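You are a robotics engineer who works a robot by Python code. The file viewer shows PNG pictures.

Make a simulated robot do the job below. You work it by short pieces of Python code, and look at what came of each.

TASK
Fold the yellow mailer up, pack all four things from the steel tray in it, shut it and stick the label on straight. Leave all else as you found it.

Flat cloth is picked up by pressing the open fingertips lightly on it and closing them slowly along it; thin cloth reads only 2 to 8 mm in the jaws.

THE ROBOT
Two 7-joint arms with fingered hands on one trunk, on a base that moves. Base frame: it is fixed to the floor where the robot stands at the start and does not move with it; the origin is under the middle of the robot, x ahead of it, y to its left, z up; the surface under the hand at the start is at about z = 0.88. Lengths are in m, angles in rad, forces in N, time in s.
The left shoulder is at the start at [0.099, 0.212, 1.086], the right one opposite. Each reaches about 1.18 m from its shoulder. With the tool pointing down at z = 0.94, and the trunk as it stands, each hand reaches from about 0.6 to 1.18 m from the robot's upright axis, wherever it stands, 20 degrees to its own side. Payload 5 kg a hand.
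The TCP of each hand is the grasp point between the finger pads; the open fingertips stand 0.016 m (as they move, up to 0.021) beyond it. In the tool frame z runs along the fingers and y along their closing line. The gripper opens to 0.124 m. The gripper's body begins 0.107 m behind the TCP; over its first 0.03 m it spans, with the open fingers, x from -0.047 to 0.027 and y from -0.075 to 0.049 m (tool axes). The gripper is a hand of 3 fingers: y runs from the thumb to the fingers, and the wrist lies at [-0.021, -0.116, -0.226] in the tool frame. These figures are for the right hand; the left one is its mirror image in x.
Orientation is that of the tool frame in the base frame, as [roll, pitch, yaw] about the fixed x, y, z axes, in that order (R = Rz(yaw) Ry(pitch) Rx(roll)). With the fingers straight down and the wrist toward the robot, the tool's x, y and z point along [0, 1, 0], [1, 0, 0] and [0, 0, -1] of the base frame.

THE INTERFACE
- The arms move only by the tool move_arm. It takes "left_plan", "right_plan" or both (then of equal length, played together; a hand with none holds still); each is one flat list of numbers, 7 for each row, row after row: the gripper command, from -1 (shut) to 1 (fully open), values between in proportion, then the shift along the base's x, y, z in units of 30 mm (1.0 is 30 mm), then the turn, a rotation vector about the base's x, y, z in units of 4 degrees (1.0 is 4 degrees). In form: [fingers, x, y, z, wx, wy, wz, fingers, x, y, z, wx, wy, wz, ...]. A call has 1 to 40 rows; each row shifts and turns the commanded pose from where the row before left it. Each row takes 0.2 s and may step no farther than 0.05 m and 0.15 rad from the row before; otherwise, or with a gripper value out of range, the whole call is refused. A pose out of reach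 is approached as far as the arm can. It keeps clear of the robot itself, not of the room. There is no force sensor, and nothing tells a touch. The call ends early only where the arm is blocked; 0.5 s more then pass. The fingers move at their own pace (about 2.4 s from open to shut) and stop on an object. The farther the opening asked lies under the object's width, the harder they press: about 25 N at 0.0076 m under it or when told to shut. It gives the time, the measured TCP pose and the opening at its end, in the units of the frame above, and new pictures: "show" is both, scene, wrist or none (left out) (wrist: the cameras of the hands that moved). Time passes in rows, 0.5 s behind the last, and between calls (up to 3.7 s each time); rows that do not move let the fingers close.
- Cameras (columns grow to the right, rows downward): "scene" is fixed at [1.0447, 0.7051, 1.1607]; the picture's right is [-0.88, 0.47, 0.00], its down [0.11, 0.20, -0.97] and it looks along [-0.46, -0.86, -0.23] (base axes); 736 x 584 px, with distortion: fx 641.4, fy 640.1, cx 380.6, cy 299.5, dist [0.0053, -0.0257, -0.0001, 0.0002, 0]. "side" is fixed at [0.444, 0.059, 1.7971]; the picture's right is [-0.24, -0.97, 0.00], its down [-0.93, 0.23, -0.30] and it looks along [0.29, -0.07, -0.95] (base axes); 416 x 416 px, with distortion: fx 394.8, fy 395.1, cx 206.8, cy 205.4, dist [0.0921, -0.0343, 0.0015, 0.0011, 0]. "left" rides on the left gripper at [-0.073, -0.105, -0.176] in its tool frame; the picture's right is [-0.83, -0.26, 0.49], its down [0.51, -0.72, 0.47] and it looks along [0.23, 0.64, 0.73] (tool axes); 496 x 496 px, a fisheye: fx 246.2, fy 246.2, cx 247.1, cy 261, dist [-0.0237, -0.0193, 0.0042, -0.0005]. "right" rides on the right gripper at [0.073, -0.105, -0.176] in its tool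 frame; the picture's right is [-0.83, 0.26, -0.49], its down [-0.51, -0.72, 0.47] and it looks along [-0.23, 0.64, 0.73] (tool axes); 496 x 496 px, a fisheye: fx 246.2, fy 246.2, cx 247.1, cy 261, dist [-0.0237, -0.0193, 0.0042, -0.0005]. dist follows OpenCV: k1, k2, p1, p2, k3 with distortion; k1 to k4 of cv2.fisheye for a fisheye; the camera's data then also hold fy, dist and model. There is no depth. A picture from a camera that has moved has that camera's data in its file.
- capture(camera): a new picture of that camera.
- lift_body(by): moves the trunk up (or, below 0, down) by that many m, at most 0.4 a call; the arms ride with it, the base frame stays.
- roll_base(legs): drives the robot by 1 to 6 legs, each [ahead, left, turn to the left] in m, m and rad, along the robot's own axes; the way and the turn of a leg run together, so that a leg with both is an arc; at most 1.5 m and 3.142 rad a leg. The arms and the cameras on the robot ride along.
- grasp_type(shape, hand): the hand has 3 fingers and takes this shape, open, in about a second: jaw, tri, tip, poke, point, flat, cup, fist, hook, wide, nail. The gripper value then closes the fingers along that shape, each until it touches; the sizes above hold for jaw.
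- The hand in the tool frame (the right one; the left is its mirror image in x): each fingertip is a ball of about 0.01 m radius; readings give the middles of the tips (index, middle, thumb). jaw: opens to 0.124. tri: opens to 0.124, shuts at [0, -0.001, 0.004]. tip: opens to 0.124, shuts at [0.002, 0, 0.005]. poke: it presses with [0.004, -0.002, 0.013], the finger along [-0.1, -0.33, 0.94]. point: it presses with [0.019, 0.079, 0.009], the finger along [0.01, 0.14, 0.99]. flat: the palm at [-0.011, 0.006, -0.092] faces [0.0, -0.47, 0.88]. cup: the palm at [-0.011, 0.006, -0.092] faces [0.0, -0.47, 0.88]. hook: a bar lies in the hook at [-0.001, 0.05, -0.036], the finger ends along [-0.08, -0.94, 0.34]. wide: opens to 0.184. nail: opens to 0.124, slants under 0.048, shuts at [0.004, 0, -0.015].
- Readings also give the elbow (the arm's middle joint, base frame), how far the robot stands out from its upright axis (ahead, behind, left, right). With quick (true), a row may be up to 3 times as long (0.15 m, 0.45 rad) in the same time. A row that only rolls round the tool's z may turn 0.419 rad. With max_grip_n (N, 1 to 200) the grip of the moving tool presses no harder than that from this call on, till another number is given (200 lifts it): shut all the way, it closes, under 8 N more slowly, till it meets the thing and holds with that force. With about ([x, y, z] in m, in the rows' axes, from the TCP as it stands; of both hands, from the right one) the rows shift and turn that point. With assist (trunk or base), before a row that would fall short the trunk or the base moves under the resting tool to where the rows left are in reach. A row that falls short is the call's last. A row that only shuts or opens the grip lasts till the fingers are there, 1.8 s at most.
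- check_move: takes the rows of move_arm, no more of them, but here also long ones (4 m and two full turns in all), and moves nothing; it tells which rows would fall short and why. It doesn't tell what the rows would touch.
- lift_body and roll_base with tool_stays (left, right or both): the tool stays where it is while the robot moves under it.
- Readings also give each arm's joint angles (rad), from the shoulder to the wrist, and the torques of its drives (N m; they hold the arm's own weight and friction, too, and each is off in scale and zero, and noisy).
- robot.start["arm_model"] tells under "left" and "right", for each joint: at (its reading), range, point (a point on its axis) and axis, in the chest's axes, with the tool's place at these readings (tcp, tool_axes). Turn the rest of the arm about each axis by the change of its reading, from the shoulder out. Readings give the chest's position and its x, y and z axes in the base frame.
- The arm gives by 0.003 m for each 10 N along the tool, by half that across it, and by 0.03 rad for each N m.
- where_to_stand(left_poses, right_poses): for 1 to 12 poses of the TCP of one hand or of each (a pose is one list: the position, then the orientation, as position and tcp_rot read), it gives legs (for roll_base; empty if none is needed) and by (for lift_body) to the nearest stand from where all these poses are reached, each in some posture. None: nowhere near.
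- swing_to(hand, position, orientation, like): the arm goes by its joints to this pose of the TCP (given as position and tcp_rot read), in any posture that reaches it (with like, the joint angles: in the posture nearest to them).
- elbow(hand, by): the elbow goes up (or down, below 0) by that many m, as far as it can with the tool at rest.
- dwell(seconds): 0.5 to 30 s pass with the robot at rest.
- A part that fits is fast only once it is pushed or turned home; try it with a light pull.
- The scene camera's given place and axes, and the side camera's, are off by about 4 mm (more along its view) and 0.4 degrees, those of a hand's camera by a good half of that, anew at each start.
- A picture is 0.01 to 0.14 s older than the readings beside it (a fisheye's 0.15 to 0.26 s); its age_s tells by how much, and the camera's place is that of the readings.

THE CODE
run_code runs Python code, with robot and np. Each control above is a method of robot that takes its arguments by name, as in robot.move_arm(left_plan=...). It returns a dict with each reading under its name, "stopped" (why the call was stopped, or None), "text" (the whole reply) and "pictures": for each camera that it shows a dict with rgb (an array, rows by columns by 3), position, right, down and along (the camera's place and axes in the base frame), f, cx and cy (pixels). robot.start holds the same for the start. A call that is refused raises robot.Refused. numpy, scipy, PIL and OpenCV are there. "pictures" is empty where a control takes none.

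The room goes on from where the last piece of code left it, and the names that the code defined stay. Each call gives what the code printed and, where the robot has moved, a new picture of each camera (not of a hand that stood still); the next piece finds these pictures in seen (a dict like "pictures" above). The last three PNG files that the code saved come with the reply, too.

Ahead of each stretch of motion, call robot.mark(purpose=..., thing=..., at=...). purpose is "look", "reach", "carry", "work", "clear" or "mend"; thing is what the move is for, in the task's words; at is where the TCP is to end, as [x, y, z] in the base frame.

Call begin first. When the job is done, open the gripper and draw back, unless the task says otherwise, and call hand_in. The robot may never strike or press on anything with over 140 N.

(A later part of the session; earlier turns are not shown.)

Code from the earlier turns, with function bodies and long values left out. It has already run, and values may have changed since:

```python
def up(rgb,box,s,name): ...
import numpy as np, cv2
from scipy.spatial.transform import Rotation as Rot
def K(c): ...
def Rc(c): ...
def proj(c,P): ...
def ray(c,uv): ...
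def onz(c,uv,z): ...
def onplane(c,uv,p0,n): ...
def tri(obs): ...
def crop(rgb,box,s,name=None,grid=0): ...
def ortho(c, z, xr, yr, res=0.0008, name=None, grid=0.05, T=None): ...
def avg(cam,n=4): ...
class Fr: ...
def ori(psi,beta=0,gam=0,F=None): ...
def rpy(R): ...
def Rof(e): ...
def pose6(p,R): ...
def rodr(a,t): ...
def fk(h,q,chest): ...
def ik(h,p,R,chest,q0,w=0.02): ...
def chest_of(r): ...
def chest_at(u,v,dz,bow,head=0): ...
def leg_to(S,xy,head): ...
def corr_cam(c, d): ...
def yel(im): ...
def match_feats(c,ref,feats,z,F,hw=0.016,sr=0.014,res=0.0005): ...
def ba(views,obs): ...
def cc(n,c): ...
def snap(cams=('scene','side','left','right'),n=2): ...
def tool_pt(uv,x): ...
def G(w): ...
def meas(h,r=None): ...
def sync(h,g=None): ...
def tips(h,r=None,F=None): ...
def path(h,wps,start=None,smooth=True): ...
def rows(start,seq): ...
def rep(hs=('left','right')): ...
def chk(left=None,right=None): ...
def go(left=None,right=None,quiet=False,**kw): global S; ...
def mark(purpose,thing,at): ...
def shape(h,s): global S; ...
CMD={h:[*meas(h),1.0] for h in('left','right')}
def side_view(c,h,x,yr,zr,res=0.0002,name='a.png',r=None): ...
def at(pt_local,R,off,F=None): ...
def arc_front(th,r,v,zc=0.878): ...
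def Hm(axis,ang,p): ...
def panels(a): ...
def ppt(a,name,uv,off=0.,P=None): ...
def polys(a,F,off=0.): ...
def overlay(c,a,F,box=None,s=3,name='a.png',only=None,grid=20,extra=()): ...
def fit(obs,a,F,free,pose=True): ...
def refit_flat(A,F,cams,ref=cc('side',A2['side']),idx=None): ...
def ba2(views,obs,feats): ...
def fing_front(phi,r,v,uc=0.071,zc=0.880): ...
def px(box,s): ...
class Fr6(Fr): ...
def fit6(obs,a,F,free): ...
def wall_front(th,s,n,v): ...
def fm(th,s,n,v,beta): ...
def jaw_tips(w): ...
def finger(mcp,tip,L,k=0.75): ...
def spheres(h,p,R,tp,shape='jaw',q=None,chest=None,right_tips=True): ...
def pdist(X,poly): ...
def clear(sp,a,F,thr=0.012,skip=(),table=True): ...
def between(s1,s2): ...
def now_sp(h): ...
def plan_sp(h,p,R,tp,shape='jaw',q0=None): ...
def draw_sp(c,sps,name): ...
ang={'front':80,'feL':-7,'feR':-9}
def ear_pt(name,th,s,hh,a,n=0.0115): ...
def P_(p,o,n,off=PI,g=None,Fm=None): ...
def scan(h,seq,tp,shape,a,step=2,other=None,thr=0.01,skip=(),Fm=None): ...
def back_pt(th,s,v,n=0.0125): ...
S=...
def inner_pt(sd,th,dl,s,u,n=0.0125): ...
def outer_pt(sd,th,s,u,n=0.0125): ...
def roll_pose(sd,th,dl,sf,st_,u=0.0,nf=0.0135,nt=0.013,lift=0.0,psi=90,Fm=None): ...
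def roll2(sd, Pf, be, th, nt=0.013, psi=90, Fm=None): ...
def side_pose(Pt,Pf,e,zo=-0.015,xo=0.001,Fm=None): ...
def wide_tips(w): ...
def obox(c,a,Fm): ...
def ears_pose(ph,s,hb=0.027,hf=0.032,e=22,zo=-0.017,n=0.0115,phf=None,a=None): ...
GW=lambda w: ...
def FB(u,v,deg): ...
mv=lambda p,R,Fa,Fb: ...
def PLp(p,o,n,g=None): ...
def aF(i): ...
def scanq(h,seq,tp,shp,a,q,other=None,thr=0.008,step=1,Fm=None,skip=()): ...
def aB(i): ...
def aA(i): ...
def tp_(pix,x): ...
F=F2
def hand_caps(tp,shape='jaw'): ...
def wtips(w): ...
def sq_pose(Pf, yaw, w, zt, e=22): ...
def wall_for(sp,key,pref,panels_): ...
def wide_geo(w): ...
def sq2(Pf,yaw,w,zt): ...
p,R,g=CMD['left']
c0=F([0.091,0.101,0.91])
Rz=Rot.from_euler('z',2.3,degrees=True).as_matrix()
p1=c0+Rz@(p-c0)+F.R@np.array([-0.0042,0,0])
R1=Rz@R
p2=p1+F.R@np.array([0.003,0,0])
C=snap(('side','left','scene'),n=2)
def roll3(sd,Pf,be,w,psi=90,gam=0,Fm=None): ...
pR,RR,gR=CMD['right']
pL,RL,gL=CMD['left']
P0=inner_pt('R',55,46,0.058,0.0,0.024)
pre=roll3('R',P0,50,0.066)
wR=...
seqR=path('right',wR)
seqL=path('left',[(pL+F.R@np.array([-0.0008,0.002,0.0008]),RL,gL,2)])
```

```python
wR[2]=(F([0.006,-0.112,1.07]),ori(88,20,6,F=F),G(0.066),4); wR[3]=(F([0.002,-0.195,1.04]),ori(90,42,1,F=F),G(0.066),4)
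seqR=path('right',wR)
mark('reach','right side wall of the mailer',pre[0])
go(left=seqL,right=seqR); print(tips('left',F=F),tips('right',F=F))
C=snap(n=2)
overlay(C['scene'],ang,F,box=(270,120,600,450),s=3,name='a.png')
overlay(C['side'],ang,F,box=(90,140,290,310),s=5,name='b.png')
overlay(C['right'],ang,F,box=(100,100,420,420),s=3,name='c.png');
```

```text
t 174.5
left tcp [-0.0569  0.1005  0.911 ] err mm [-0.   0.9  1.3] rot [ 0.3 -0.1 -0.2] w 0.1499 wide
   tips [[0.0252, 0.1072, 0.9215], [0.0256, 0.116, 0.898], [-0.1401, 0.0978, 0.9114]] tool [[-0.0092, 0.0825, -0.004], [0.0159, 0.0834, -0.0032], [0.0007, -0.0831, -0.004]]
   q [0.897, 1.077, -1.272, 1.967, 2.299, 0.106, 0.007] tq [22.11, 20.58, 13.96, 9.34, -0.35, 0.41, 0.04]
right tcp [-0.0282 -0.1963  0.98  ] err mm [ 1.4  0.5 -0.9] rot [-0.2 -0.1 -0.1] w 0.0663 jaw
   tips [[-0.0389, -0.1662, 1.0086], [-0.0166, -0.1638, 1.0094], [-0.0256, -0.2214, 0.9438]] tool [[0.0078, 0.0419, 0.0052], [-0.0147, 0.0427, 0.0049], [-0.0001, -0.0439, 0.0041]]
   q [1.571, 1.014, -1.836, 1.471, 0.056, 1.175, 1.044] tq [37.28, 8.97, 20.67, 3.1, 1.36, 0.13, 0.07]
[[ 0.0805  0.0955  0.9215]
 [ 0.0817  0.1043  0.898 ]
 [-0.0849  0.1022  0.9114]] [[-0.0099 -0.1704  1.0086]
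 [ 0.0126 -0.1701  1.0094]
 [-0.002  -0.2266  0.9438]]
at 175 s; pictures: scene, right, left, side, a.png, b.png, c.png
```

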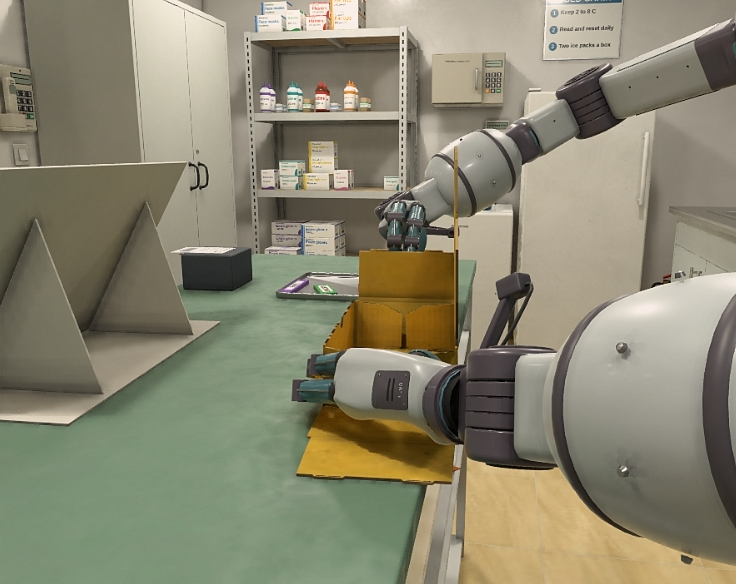

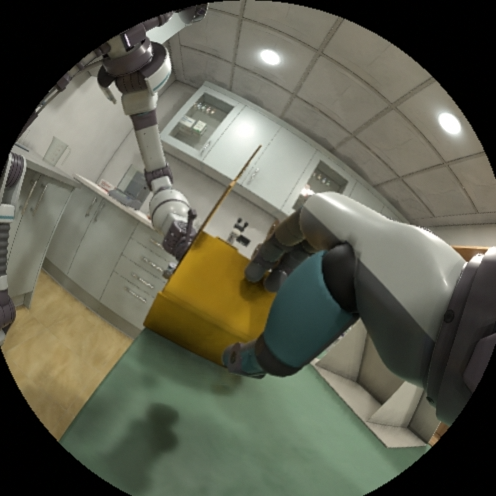

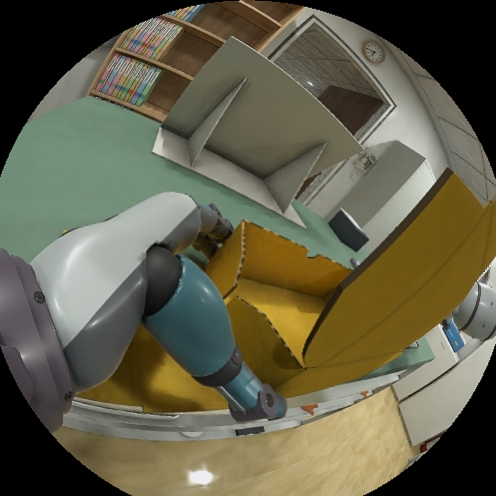

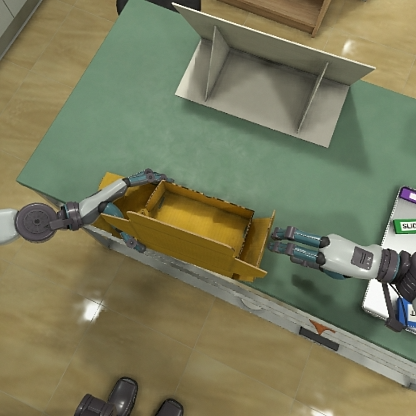

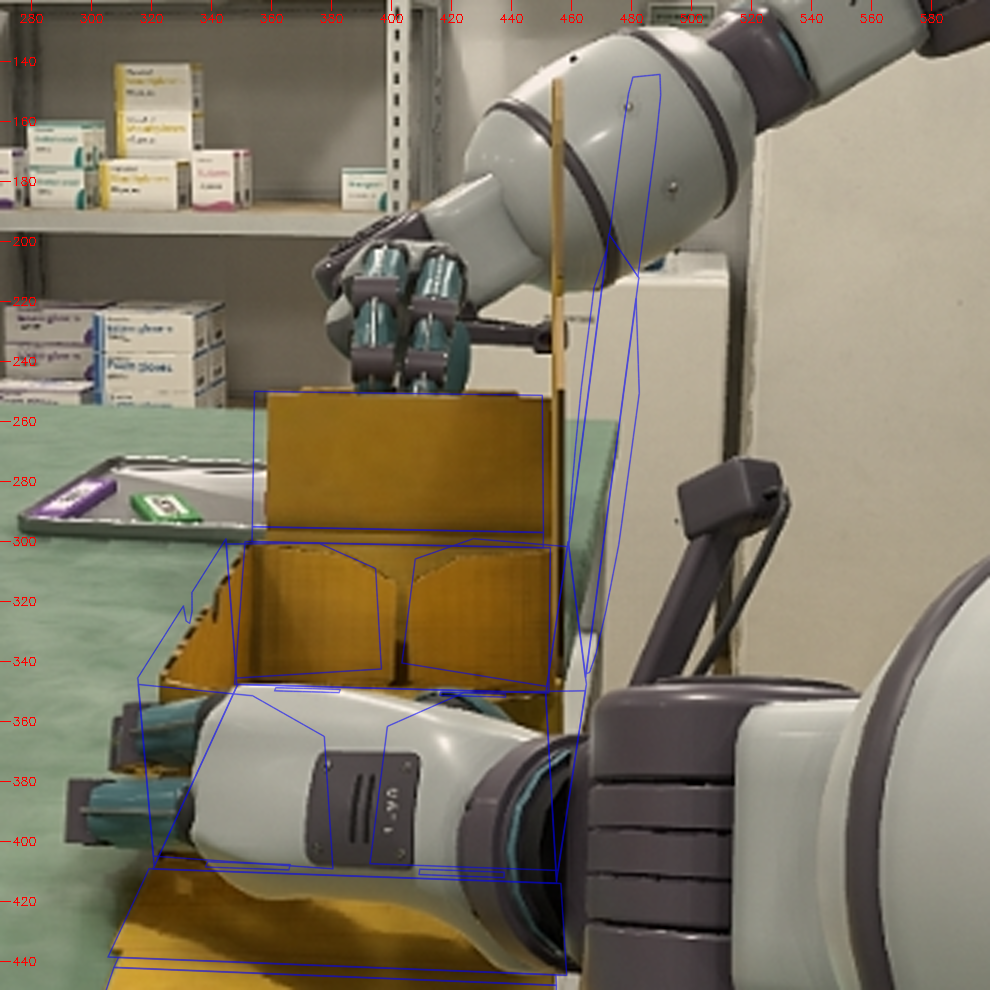

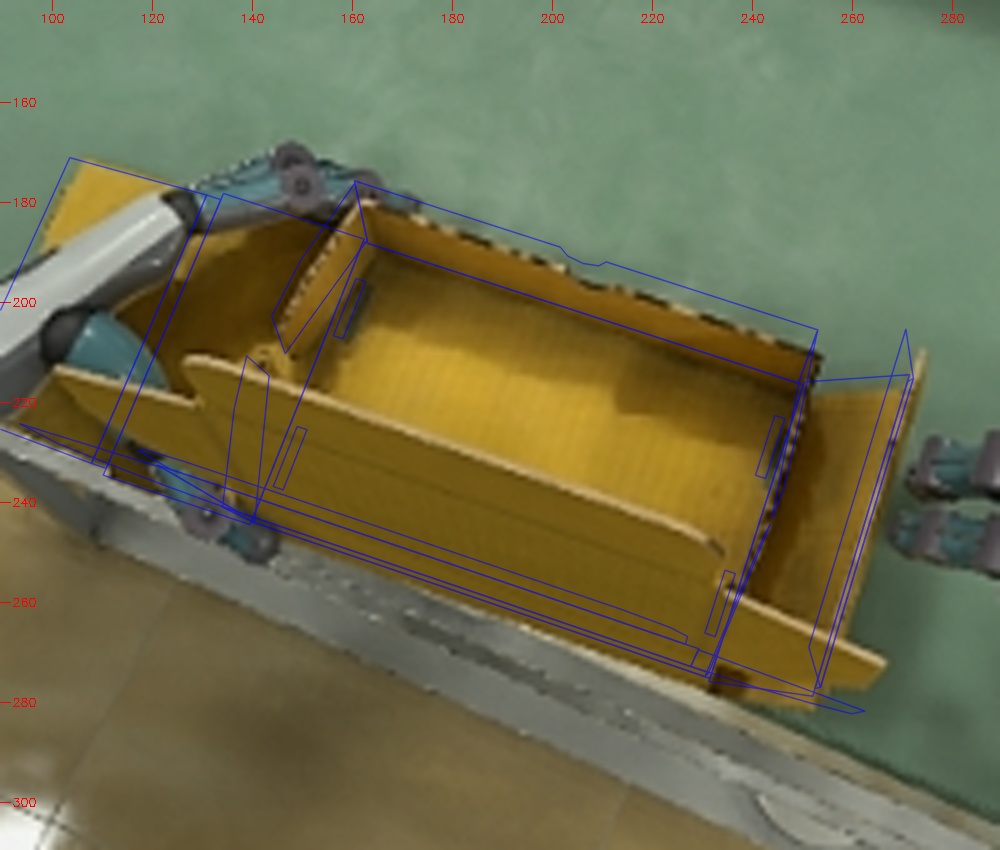

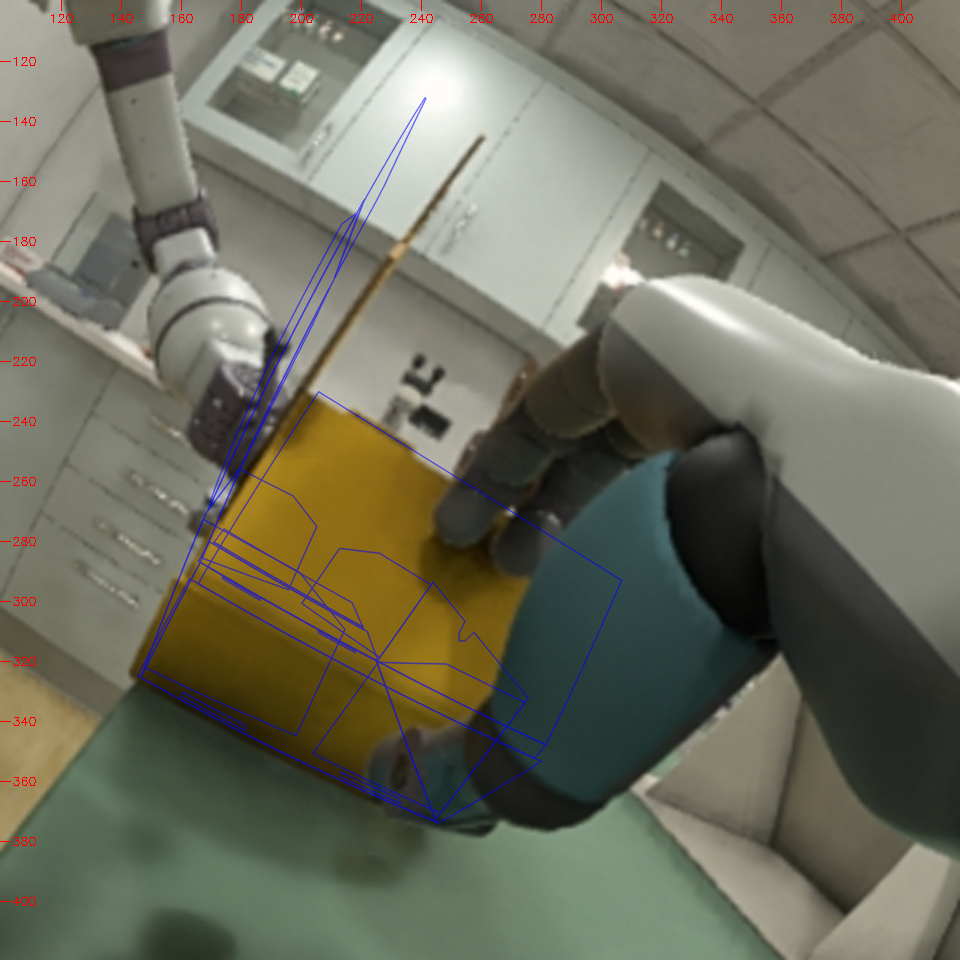

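```python
p,R,g=CMD['left']
mark('work','front and back walls of the mailer',p)
go(left=[(p,R,GW(0.159))]*2); print(tips('left',F=F))
C=snap(n=2)
ang.update(front=88,back=88)
overlay(C['scene'],ang,F,box=(270,120,600,500),s=3,name='a.png')
overlay(C['side'],ang,F,box=(90,140,290,310),s=5,name='b.png')
overlay(C['right'],ang,F,box=(100,100,420,420),s=3,name='c.png');
```

```text
t 177.1
left tcp [-0.0579  0.1007  0.9104] err mm [-1.   1.1  0.7] rot [ 0.2  0.1 -0.2] w 0.1589 wide
   tips [[0.0278, 0.1117, 0.9227], [0.0278, 0.1183, 0.8987], [-0.1462, 0.1018, 0.9111]] tool [[-0.0097, 0.0863, -0.0084], [0.015, 0.0868, -0.0054], [0.0023, -0.0879, -0.0079]]
   q [0.899, 1.08, -1.276, 1.97, 2.302, 0.105, 0.009] tq [24.02, 20.48, 15.51, 10.0, -0.53, 0.9, 0.16]
[[ 0.0835  0.0998  0.9227]
 [ 0.0842  0.1063  0.8987]
 [-0.0906  0.1068  0.9111]]
at 177 s; pictures: scene, left, side, a.png, b.png, c.png
```

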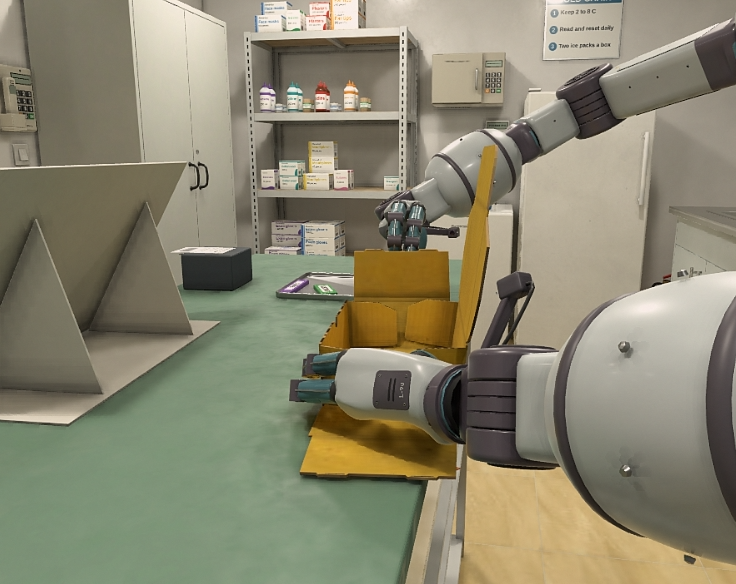

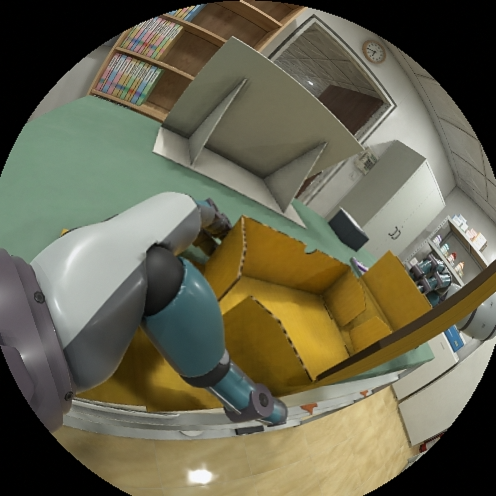

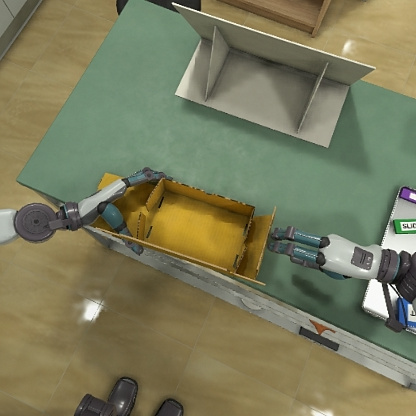

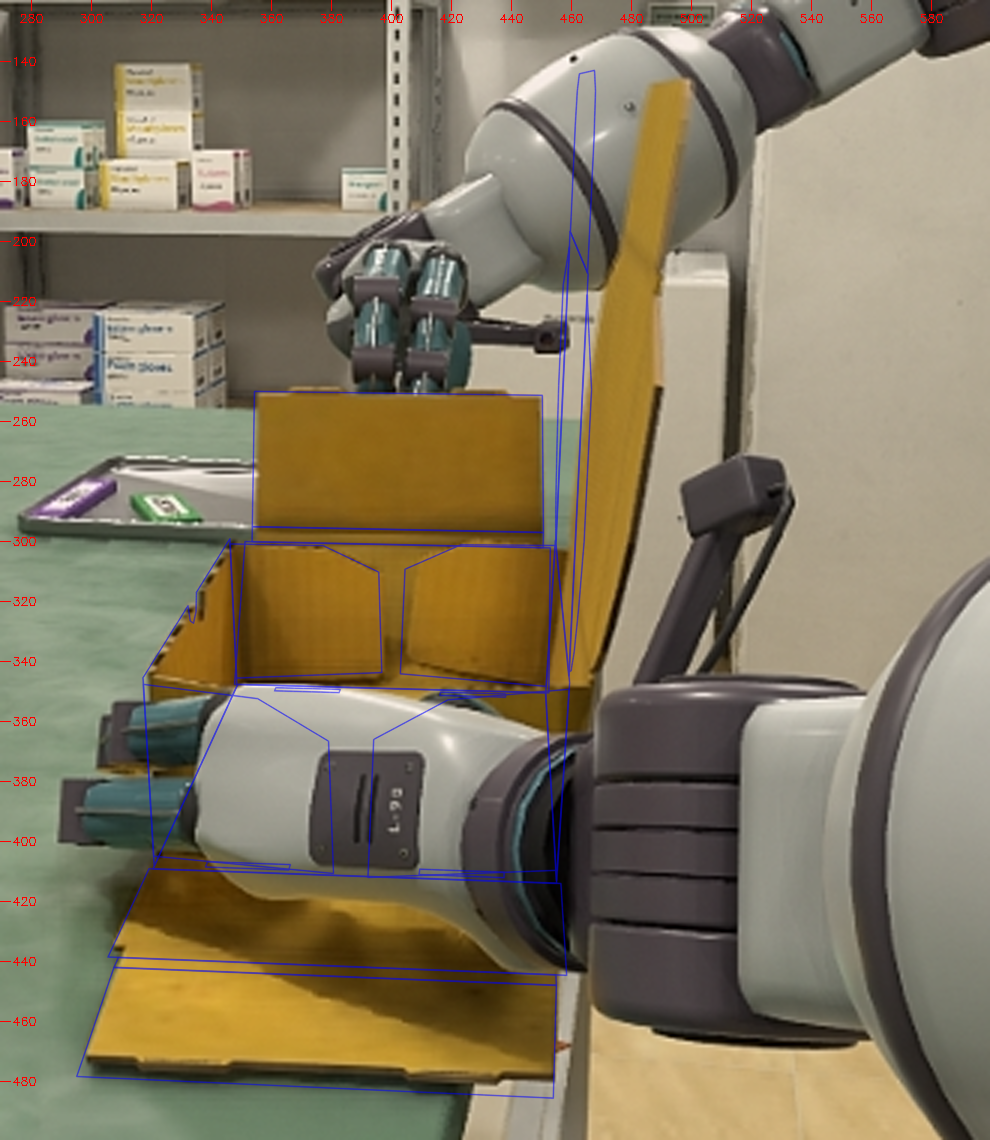

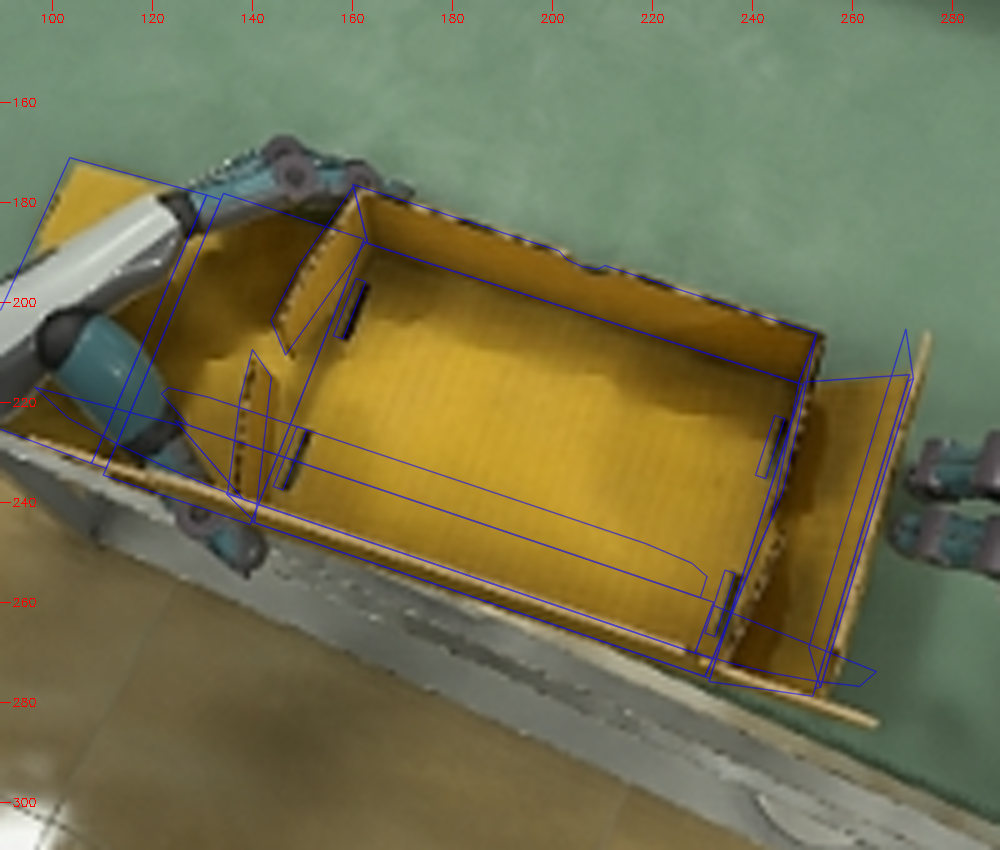

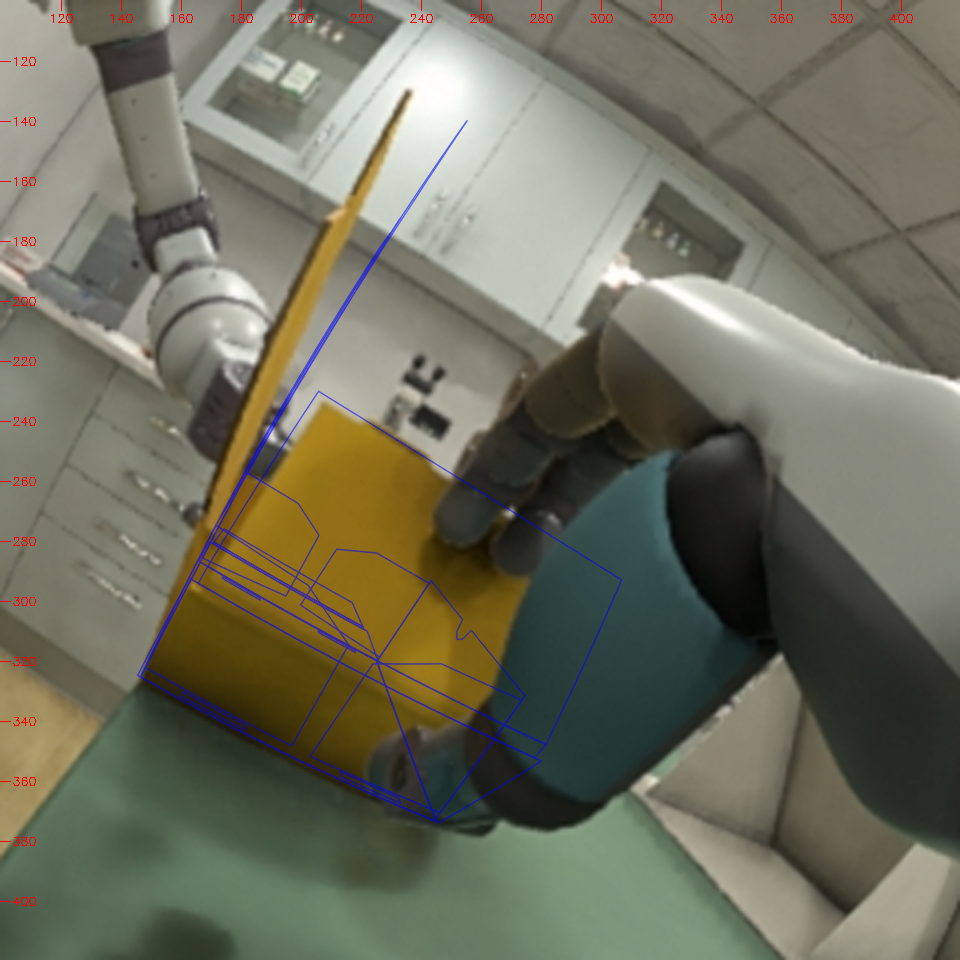

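```python
pb=px((90,140),5); ps=px((270,120),3); pa=px((100,100),3)
obs=[(C['side'],'base',(0.0395,0.1075),pb(355,312)),(C['side'],'base',(-0.0395,0.1075),pb(297,460)),(C['side'],'base',(-0.0395,-0.1075),pb(728,603)),(C['side'],'base',(0.0395,-0.1075),pb(779,447)),
(C['side'],'front',(0.147,0.111),pb(361,191)),(C['side'],'front',(0.147,-0.111),pb(823,337)),(C['side'],'iR',(0.0685,-0.267),pb(929,332)),(C['side'],'dR',(-0.263,-0.167),pb(877,722)),(C['side'],'iL',(0.0685,0.267),pb(80,165)),(C['side'],'sR',(0.0755,-0.188),pb(917,374)),
(C['scene'],'iL',(0.0685,0.267),ps(86,1059)),(C['scene'],'iL',(-0.0695,0.267),ps(555,1078)),(C['scene'],'front',(0.147,0.111),ps(148,679)),(C['scene'],'front',(0.147,-0.111),ps(230,546)),(C['scene'],'iR',(0.0685,-0.267),ps(258,394)),(C['scene'],'iR',(-0.0695,-0.267),ps(540,395)),
(C['scene'],'dL',(-0.263,0.167),ps(662,386)),(C['scene'],'back',(-0.1495,-0.111),ps(568,549)),(C['scene'],'beR',(-0.078,-0.181),ps(407,664)),(C['scene'],'feR',(0.078,-0.181),ps(382,679)),
(C['right'],'iR',(-0.0695,-0.267),pa(325,402)),(C['right'],'sR',(-0.0755,-0.1135),pa(141,674)),(C['right'],'sR',(-0.0755,-0.188),pa(192,585))]
a2,F2=fit6(obs,ang,F,['front','back','lid','sR','iR','sL'])
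overlay(C['scene'],a2,F2,box=(270,120,600,500),s=3,name='a.png')
overlay(C['side'],a2,F2,box=(90,140,290,310),s=5,name='b.png')
overlay(C['right'],a2,F2,box=(100,100,420,420),s=3,name='c.png');
```

```text
res [-0.1 -0.  -0.3  0.2 -0.3  0.4 -0.8  0.5 -0.4 -0.3 -0.   0.3 -0.   0.2 -0.5  1.6 -1.6 -1.1 -0.4  0.4 -0.9  1.   1.1 -0.6 -0.1 -0.5  0.3 -0.6 -2.1 -0.  -1.2
 -0.4 -1.   0.6  0.2 -2.2 -1.9 -0.5 -0.3 -0.2 -0.5 -1.7 -2.1  2.4 -1.2  0.7]
{'front': np.float64(89.1), 'back': np.float64(82.1), 'lid': np.float64(-0.7), 'sR': np.float64(55.3), 'iR': np.float64(41.2), 'sL': np.float64(0.9)} pose in B [-0.0456  0.0012  0.8796] 5.86 roll,pitch [0.6516 0.7713]
at 177 s; pictures: a.png, b.png, c.png
```

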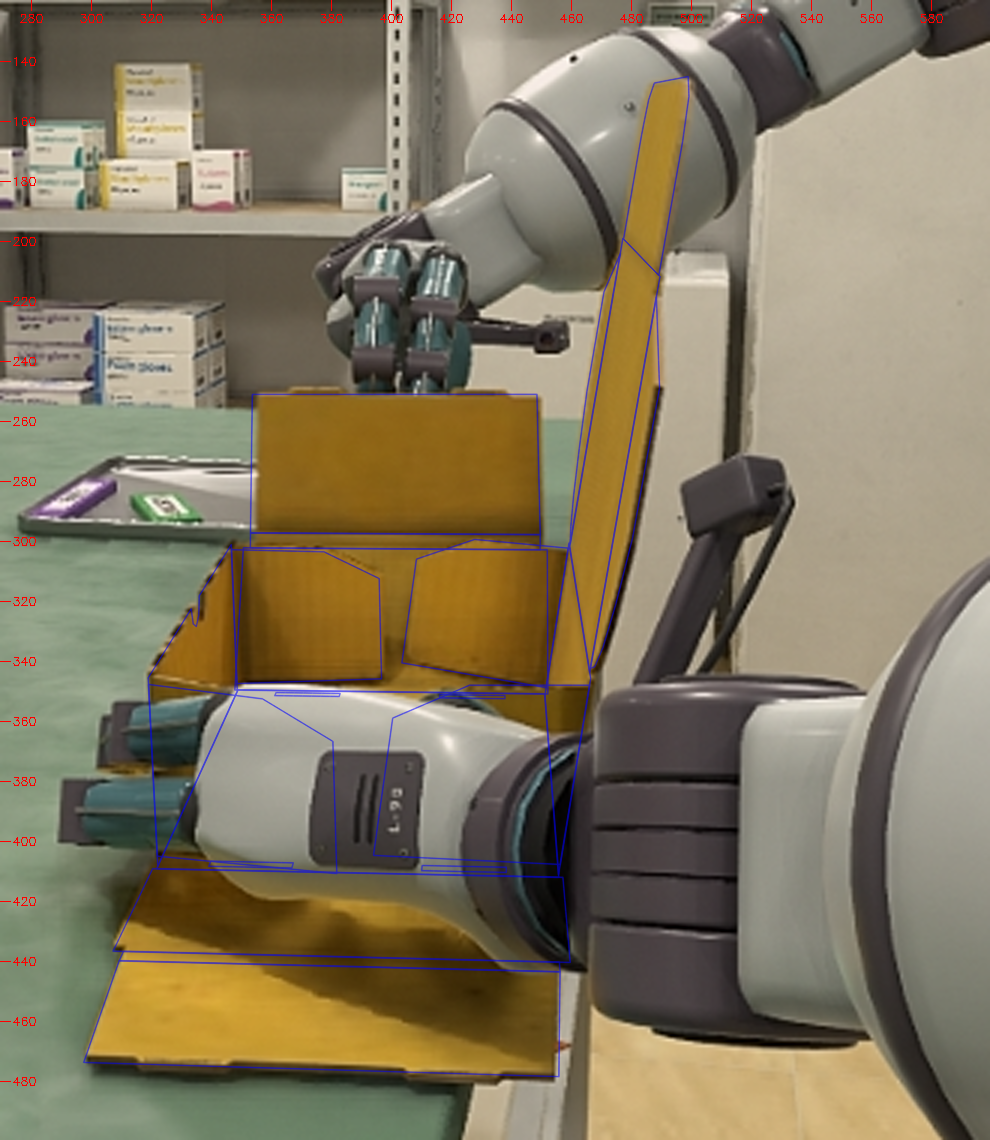

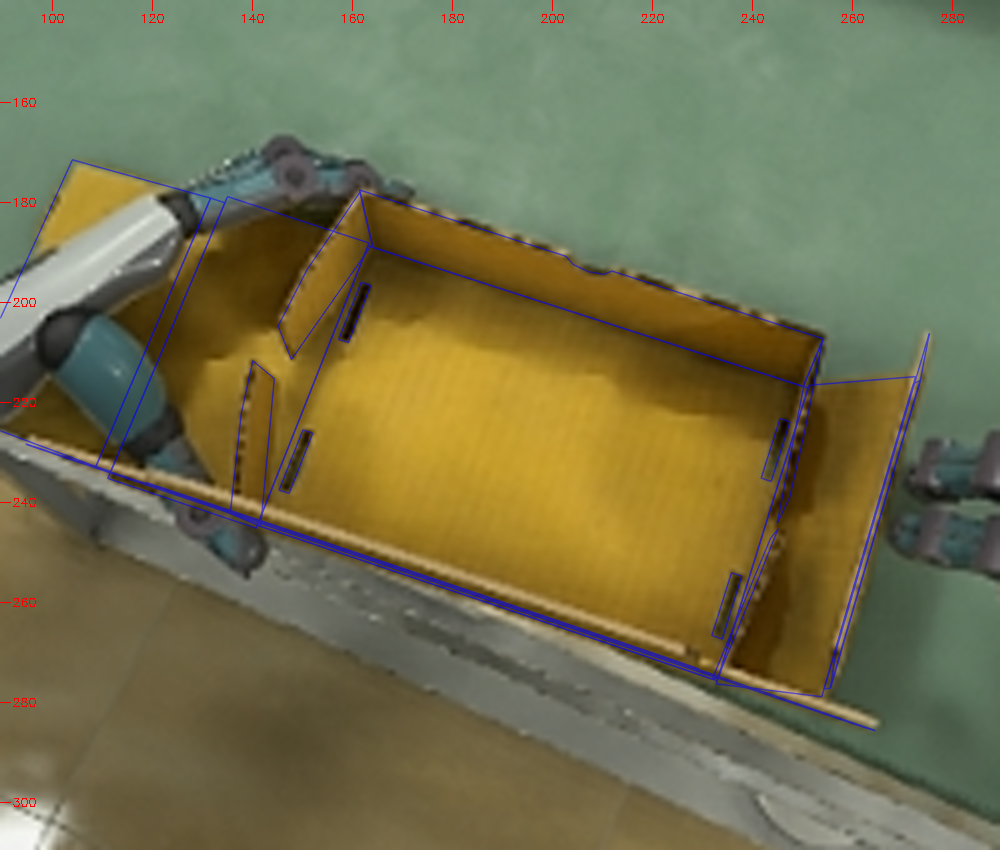

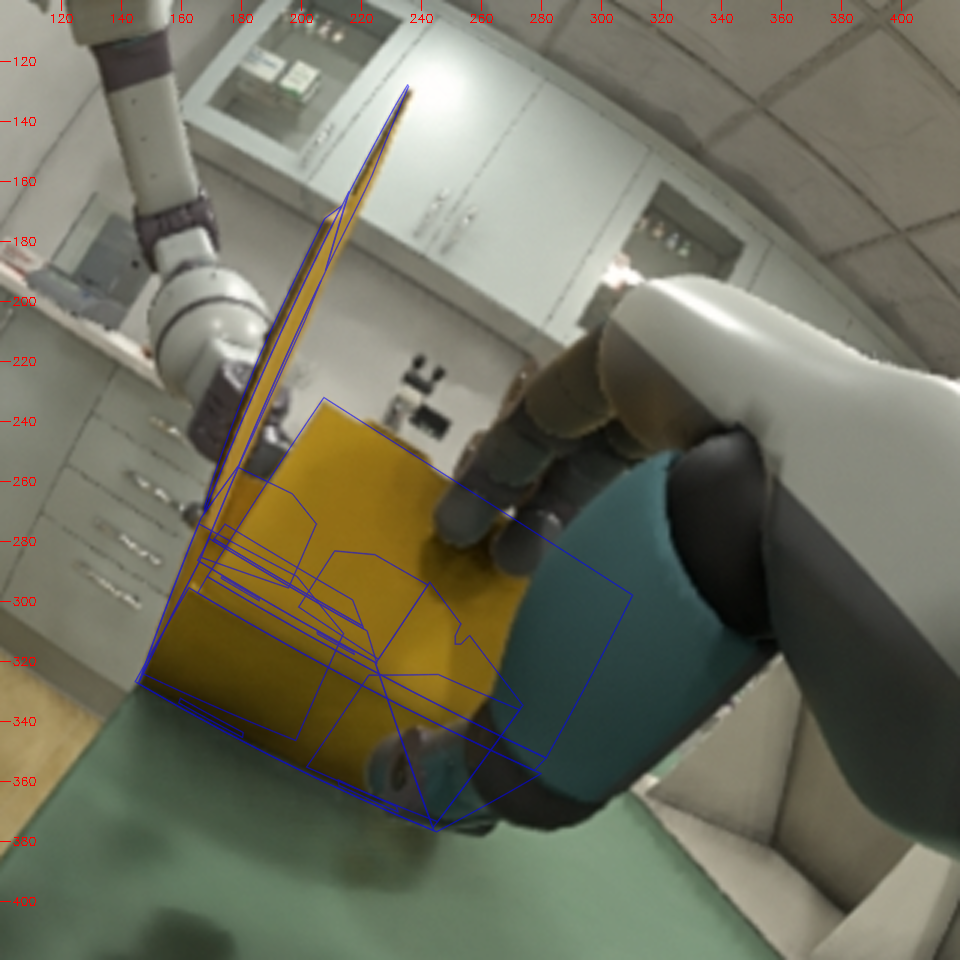

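```python
F=F2.flat(); ang.update(a2); ang['sL']=0
def rw(sd,th,dl,s,be,nt=0.016,n=0.0125,u=0.0,dz=0.0,w=None):
    Pf=inner_pt(sd,th,dl,s,u,n)+[0,0,dz]
    if w is None:
        r=roll2(sd,Pf,be,th,nt=nt); w=r[2]+0.0015
    return roll3(sd,Pf,be,w)
steps=[(62,45,0.058,50,0.066),(73,55,0.057,50,0.070),(82,72,0.055,46,None),(86,95,0.051,38,None)]
W=[rw('R',t,d,s,b,w=w) for t,d,s,b,w in steps]
for x in W: print(F.inv(x[0]).round(4),round((x[2]+1)*0.062,4))
seqR=path('right',[W[0]+(2,),W[1]+(2,),W[2]+(3,),W[3]+(3,)])
def aR(i): 
    k=[-1,1,3,6,9]; return {**ang,'sR':np.interp(i,k,[55,62,73,82,86]),'iR':np.interp(i,k,[41,45,55,72,95]),'beR':88,'feR':88}
scanq('right',seqR,None,'jaw',aR,S['right_joint angles'],now_sp('left'),thr=0.012)
chk(right=seqR)
mark('work','right side wall of the mailer',W[-1][0])
go(right=seqR); print(tips('right',F=F)); rep(('left',))
C=snap(n=2)
ang.update(sR=86,iR=95,beR=88,feR=88)
overlay(C['scene'],ang,F,box=(300,220,500,400),s=5,name='a.png')
overlay(C['side'],ang,F,box=(130,160,290,300),s=7,name='b.png')
overlay(C['right'],ang,F,box=(100,160,380,420),s=4,name='c.png');
```

```text
[-0.0035 -0.1756  0.9834] 0.066
[-0.0035 -0.1414  0.9807] 0.07
[-0.0035 -0.11    0.9689] 0.0664
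[-0.0035 -0.0999  0.9491] 0.0676
0 {'mid3/iR': 6, 'idx3/iR': 6} 
1 {'mid3/iR': 1, 'idx3/iR': 2, 'mid2/iR': 10} 
2 {'mid3/iR': 1, 'idx3/iR': 1} 
3 {'mid3/iR': 1, 'idx3/iR': 2} 
4 {'mid3/iR': 0, 'idx3/iR': 1} 
5 {'mid3/iR': 0, 'idx3/iR': 0, 'th3/sR': 8, 'th3/tR': 11} 
6 {'mid3/iR': 1, 'idx3/iR': 1, 'th3/sR': 5, 'th3/tR': 12} 
7 {'mid3/iR': 0, 'idx3/iR': 0, 'th3/sR': 3, 'th3/beR': 10, 'th3/feR': 11} 
8 {'mid3/iR': -2, 'idx3/iR': -2, 'th3/sR': 3, 'th3/beR': 8, 'th3/feR': 9} 
9 {'mid3/iR': 1, 'idx3/iR': 1, 'th3/sR': 4, 'th3/beR': 8, 'th3/feR': 9} 
end q [ 1.66  0.92 -1.93  1.62 -0.08  0.86  1.14] elbow [-0.3066 -0.5433  1.2692]
check: every row is in reach
right fingertips at the last pose, as now bent (base frame): [[0.621, -0.02, 0.971], [0.64, -0.031, 0.972], [0.59, -0.082, 0.919]]
t 179.8
right tcp [-0.0384 -0.0988  0.9498] err mm [ 0.5 -0.2  0.7] rot [ 0.4 -0.1 -0.1] w 0.0666 jaw
   tips [[-0.051, -0.063, 0.9728], [-0.0253, -0.0604, 0.9727], [-0.035, -0.1305, 0.9193]] tool [[0.0089, 0.0432, 0.0048], [-0.0169, 0.0431, 0.005], [-0.0001, -0.0439, 0.0041]]
   q [1.653, 0.918, -1.92, 1.616, -0.075, 0.86, 1.138] tq [39.3, 4.97, 18.1, 3.78, 0.82, -0.03, 0.05]
[[-0.0119 -0.0633  0.9728]
 [ 0.0139 -0.0633  0.9727]
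 [-0.0029 -0.1321  0.9193]]
left tcp [-0.0579  0.1002  0.9088] err mm [-1.   0.6 -0.9] rot [ 0.2  0.1 -0.2] w 0.1578 wide
   tips [[0.0282, 0.1104, 0.92], [0.0278, 0.1178, 0.8971], [-0.1468, 0.1007, 0.91]] tool [[-0.009, 0.0866, -0.0072], [0.015, 0.0868, -0.0054], [0.0016, -0.0886, -0.0076]]
   q [0.894, 1.079, -1.272, 1.969, 2.3, 0.105, 0.009] tq [24.99, 20.63, 16.45, 10.6, -0.47, 0.95, 0.04]
at 180 s; pictures: scene, right, side, a.png, b.png, c.png
```

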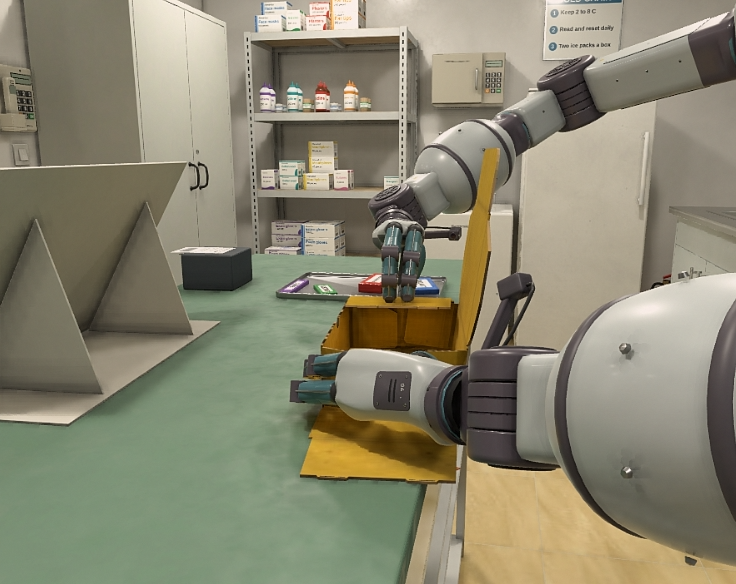

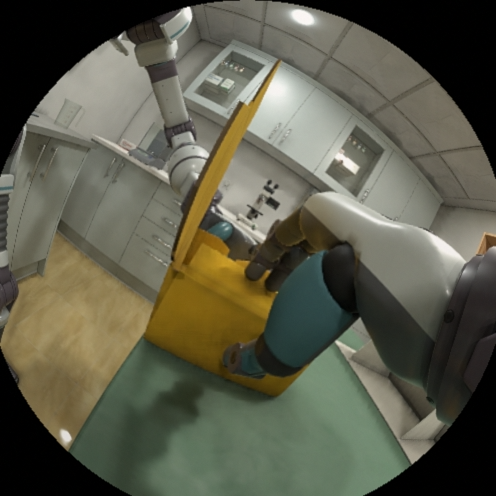

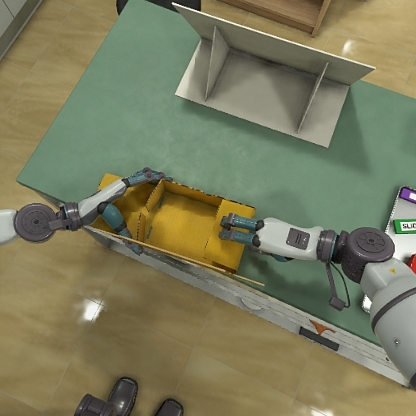

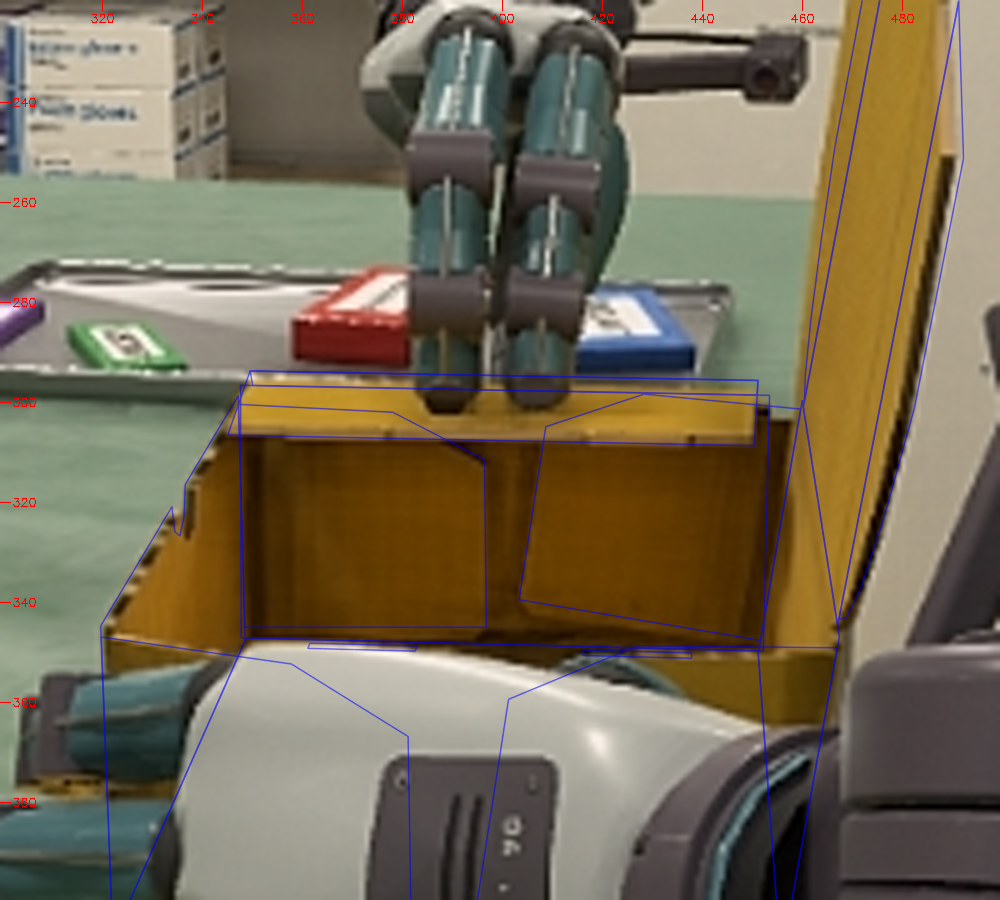

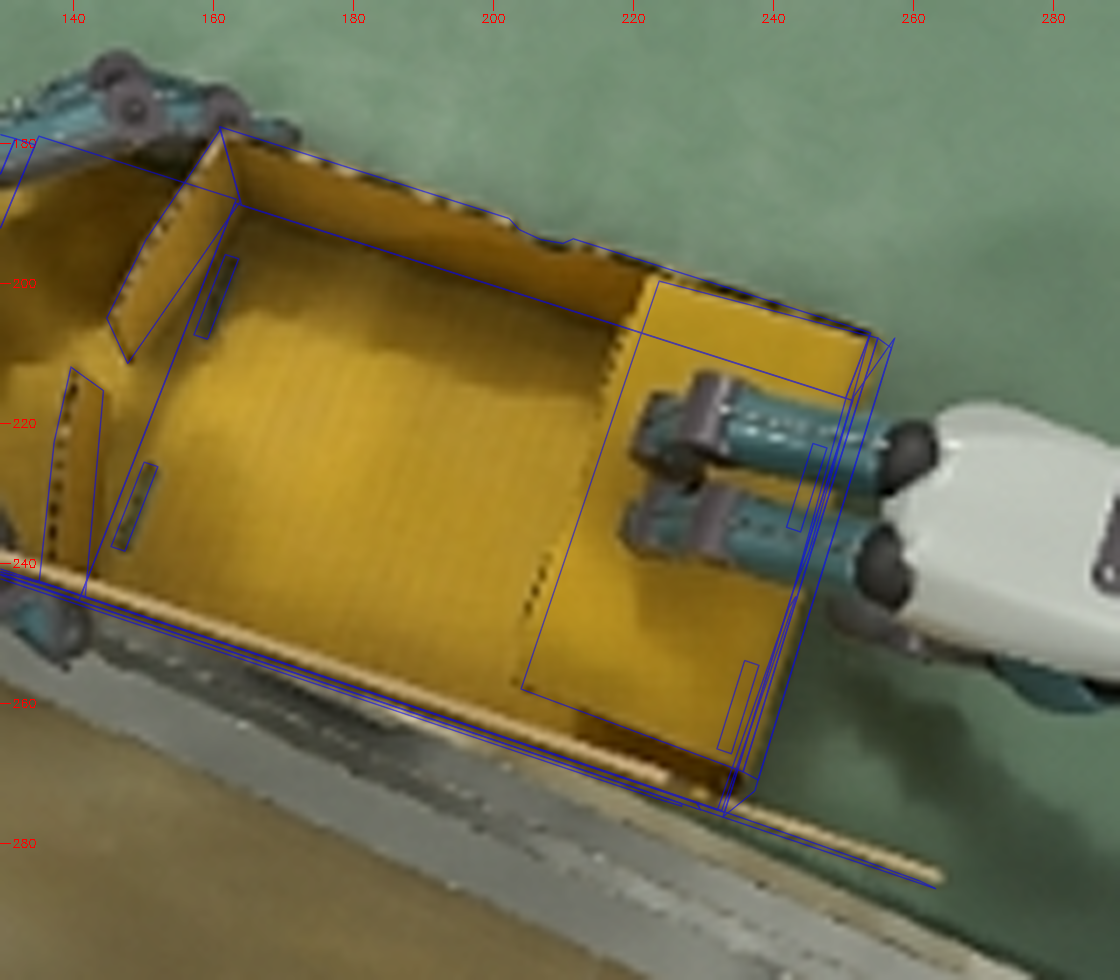

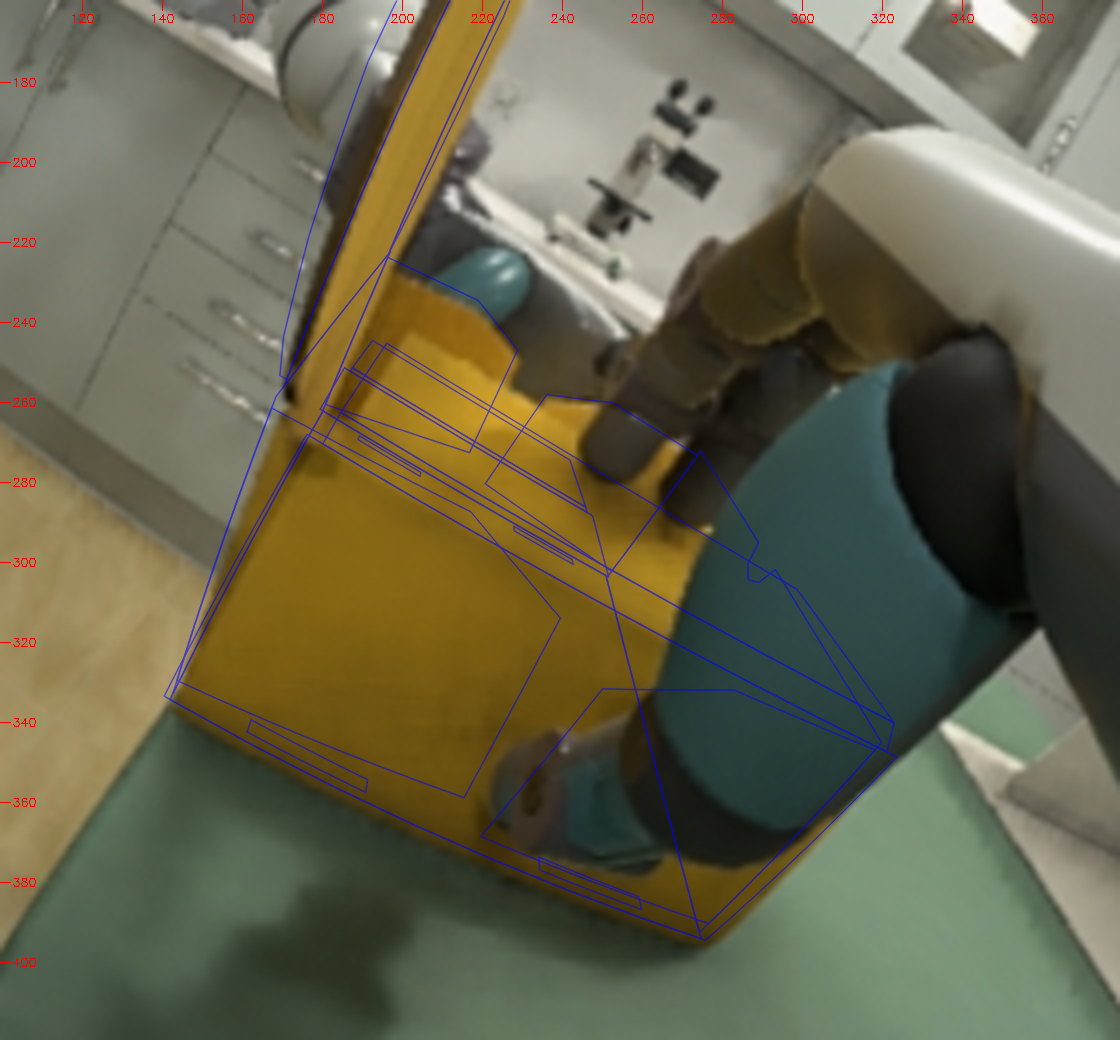

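```python
steps=[(88,116,0.045,28),(88,142,0.042,15)]
W=[rw('R',t,d,s,b,nt=0.0155,n=0.0118) for t,d,s,b in steps]
for x in W: print(F.inv(x[0]).round(4),round((x[2]+1)*0.062,4))
seqR=path('right',[W[0]+(3,),W[1]+(4,)])
def aR(i): 
    k=[-1,2,6]; return {**ang,'sR':88,'iR':np.interp(i,k,[93,116,142])}
scanq('right',seqR,None,'jaw',aR,S['right_joint angles'],now_sp('left'),thr=0.008)
mark('work','right side wall of the mailer',W[-1][0])
go(right=seqR); print(tips('right',F=F)); rep(('left',))
C=snap(n=2)
ang.update(sR=88,iR=142)
overlay(C['scene'],ang,F,box=(300,220,500,400),s=5,name='a.png')
overlay(C['side'],ang,F,box=(130,160,290,300),s=7,name='b.png')
overlay(C['right'],ang,F,box=(100,160,380,420),s=4,name='c.png');
```

```text
[-0.0035 -0.0991  0.9389] 0.0541
[-0.0035 -0.1026  0.9306] 0.0383
0 {'mid3/iR': 3, 'idx3/iR': 3, 'th3/sR': 5, 'th3/beR': 7} 
1 {'mid3/iR': 1, 'idx3/iR': 1, 'th3/sR': 4, 'th3/beR': 7, 'th3/feR': 8} 
2 {'idx3/iR': 0, 'mid3/iR': 1, 'th3/sR': 4, 'th3/beR': 6, 'th3/feR': 7} 
3 {'mid3/iR': 0, 'idx3/iR': 0, 'th3/sR': 4, 'th3/beR': 6, 'th3/feR': 7} 
4 {'mid3/iR': -1, 'idx3/iR': -1, 'th3/sR': 4, 'th3/beR': 6, 'th3/feR': 7} 
5 {'mid3/iR': -1, 'idx3/iR': -1, 'th3/sR': 4, 'th3/beR': 6, 'th3/feR': 7} 
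6 {'idx3/iR': 0, 'mid3/iR': 1, 'th3/sR': 3, 'th3/beR': 6, 'th3/feR': 7} 
end q [ 1.95  0.81 -2.22  1.73 -0.38  0.62  1.48] elbow [-0.2654 -0.5163  1.3571]
t 181.7
right tcp [-0.0378 -0.1005  0.9311] err mm [0.8 0.8 0.5] rot [ 0.1 -0.2 -0. ] w 0.0402 jaw
   tips [[-0.0486, -0.0708, 0.9341], [-0.0266, -0.0683, 0.9347], [-0.0357, -0.1265, 0.921]] tool [[0.0077, 0.0304, 0.0051], [-0.0144, 0.0307, 0.0046], [0.0006, -0.0278, 0.003]]
   q [1.951, 0.819, -2.211, 1.731, -0.384, 0.625, 1.484] tq [41.36, -0.38, 16.83, 1.74, 0.47, -0.28, -0.13]
[[-0.0103 -0.0713  0.9341]
 [ 0.0118 -0.0711  0.9347]
 [-0.0032 -0.128   0.921 ]]
left tcp [-0.0577  0.1002  0.9088] err mm [-0.9  0.6 -0.9] rot [ 0.2  0.1 -0.2] w 0.1569 wide
   tips [[0.0283, 0.1104, 0.92], [0.0279, 0.1178, 0.8971], [-0.145, 0.1014, 0.9104]] tool [[-0.009, 0.0866, -0.0072], [0.015, 0.0868, -0.0054], [0.0015, -0.0869, -0.0082]]
   q [0.899, 1.08, -1.276, 1.97, 2.302, 0.106, 0.009] tq [24.1, 20.55, 15.85, 10.1, -0.6, 0.81, -0.11]
at 182 s; pictures: scene, right, side, a.png, b.png, c.png
```

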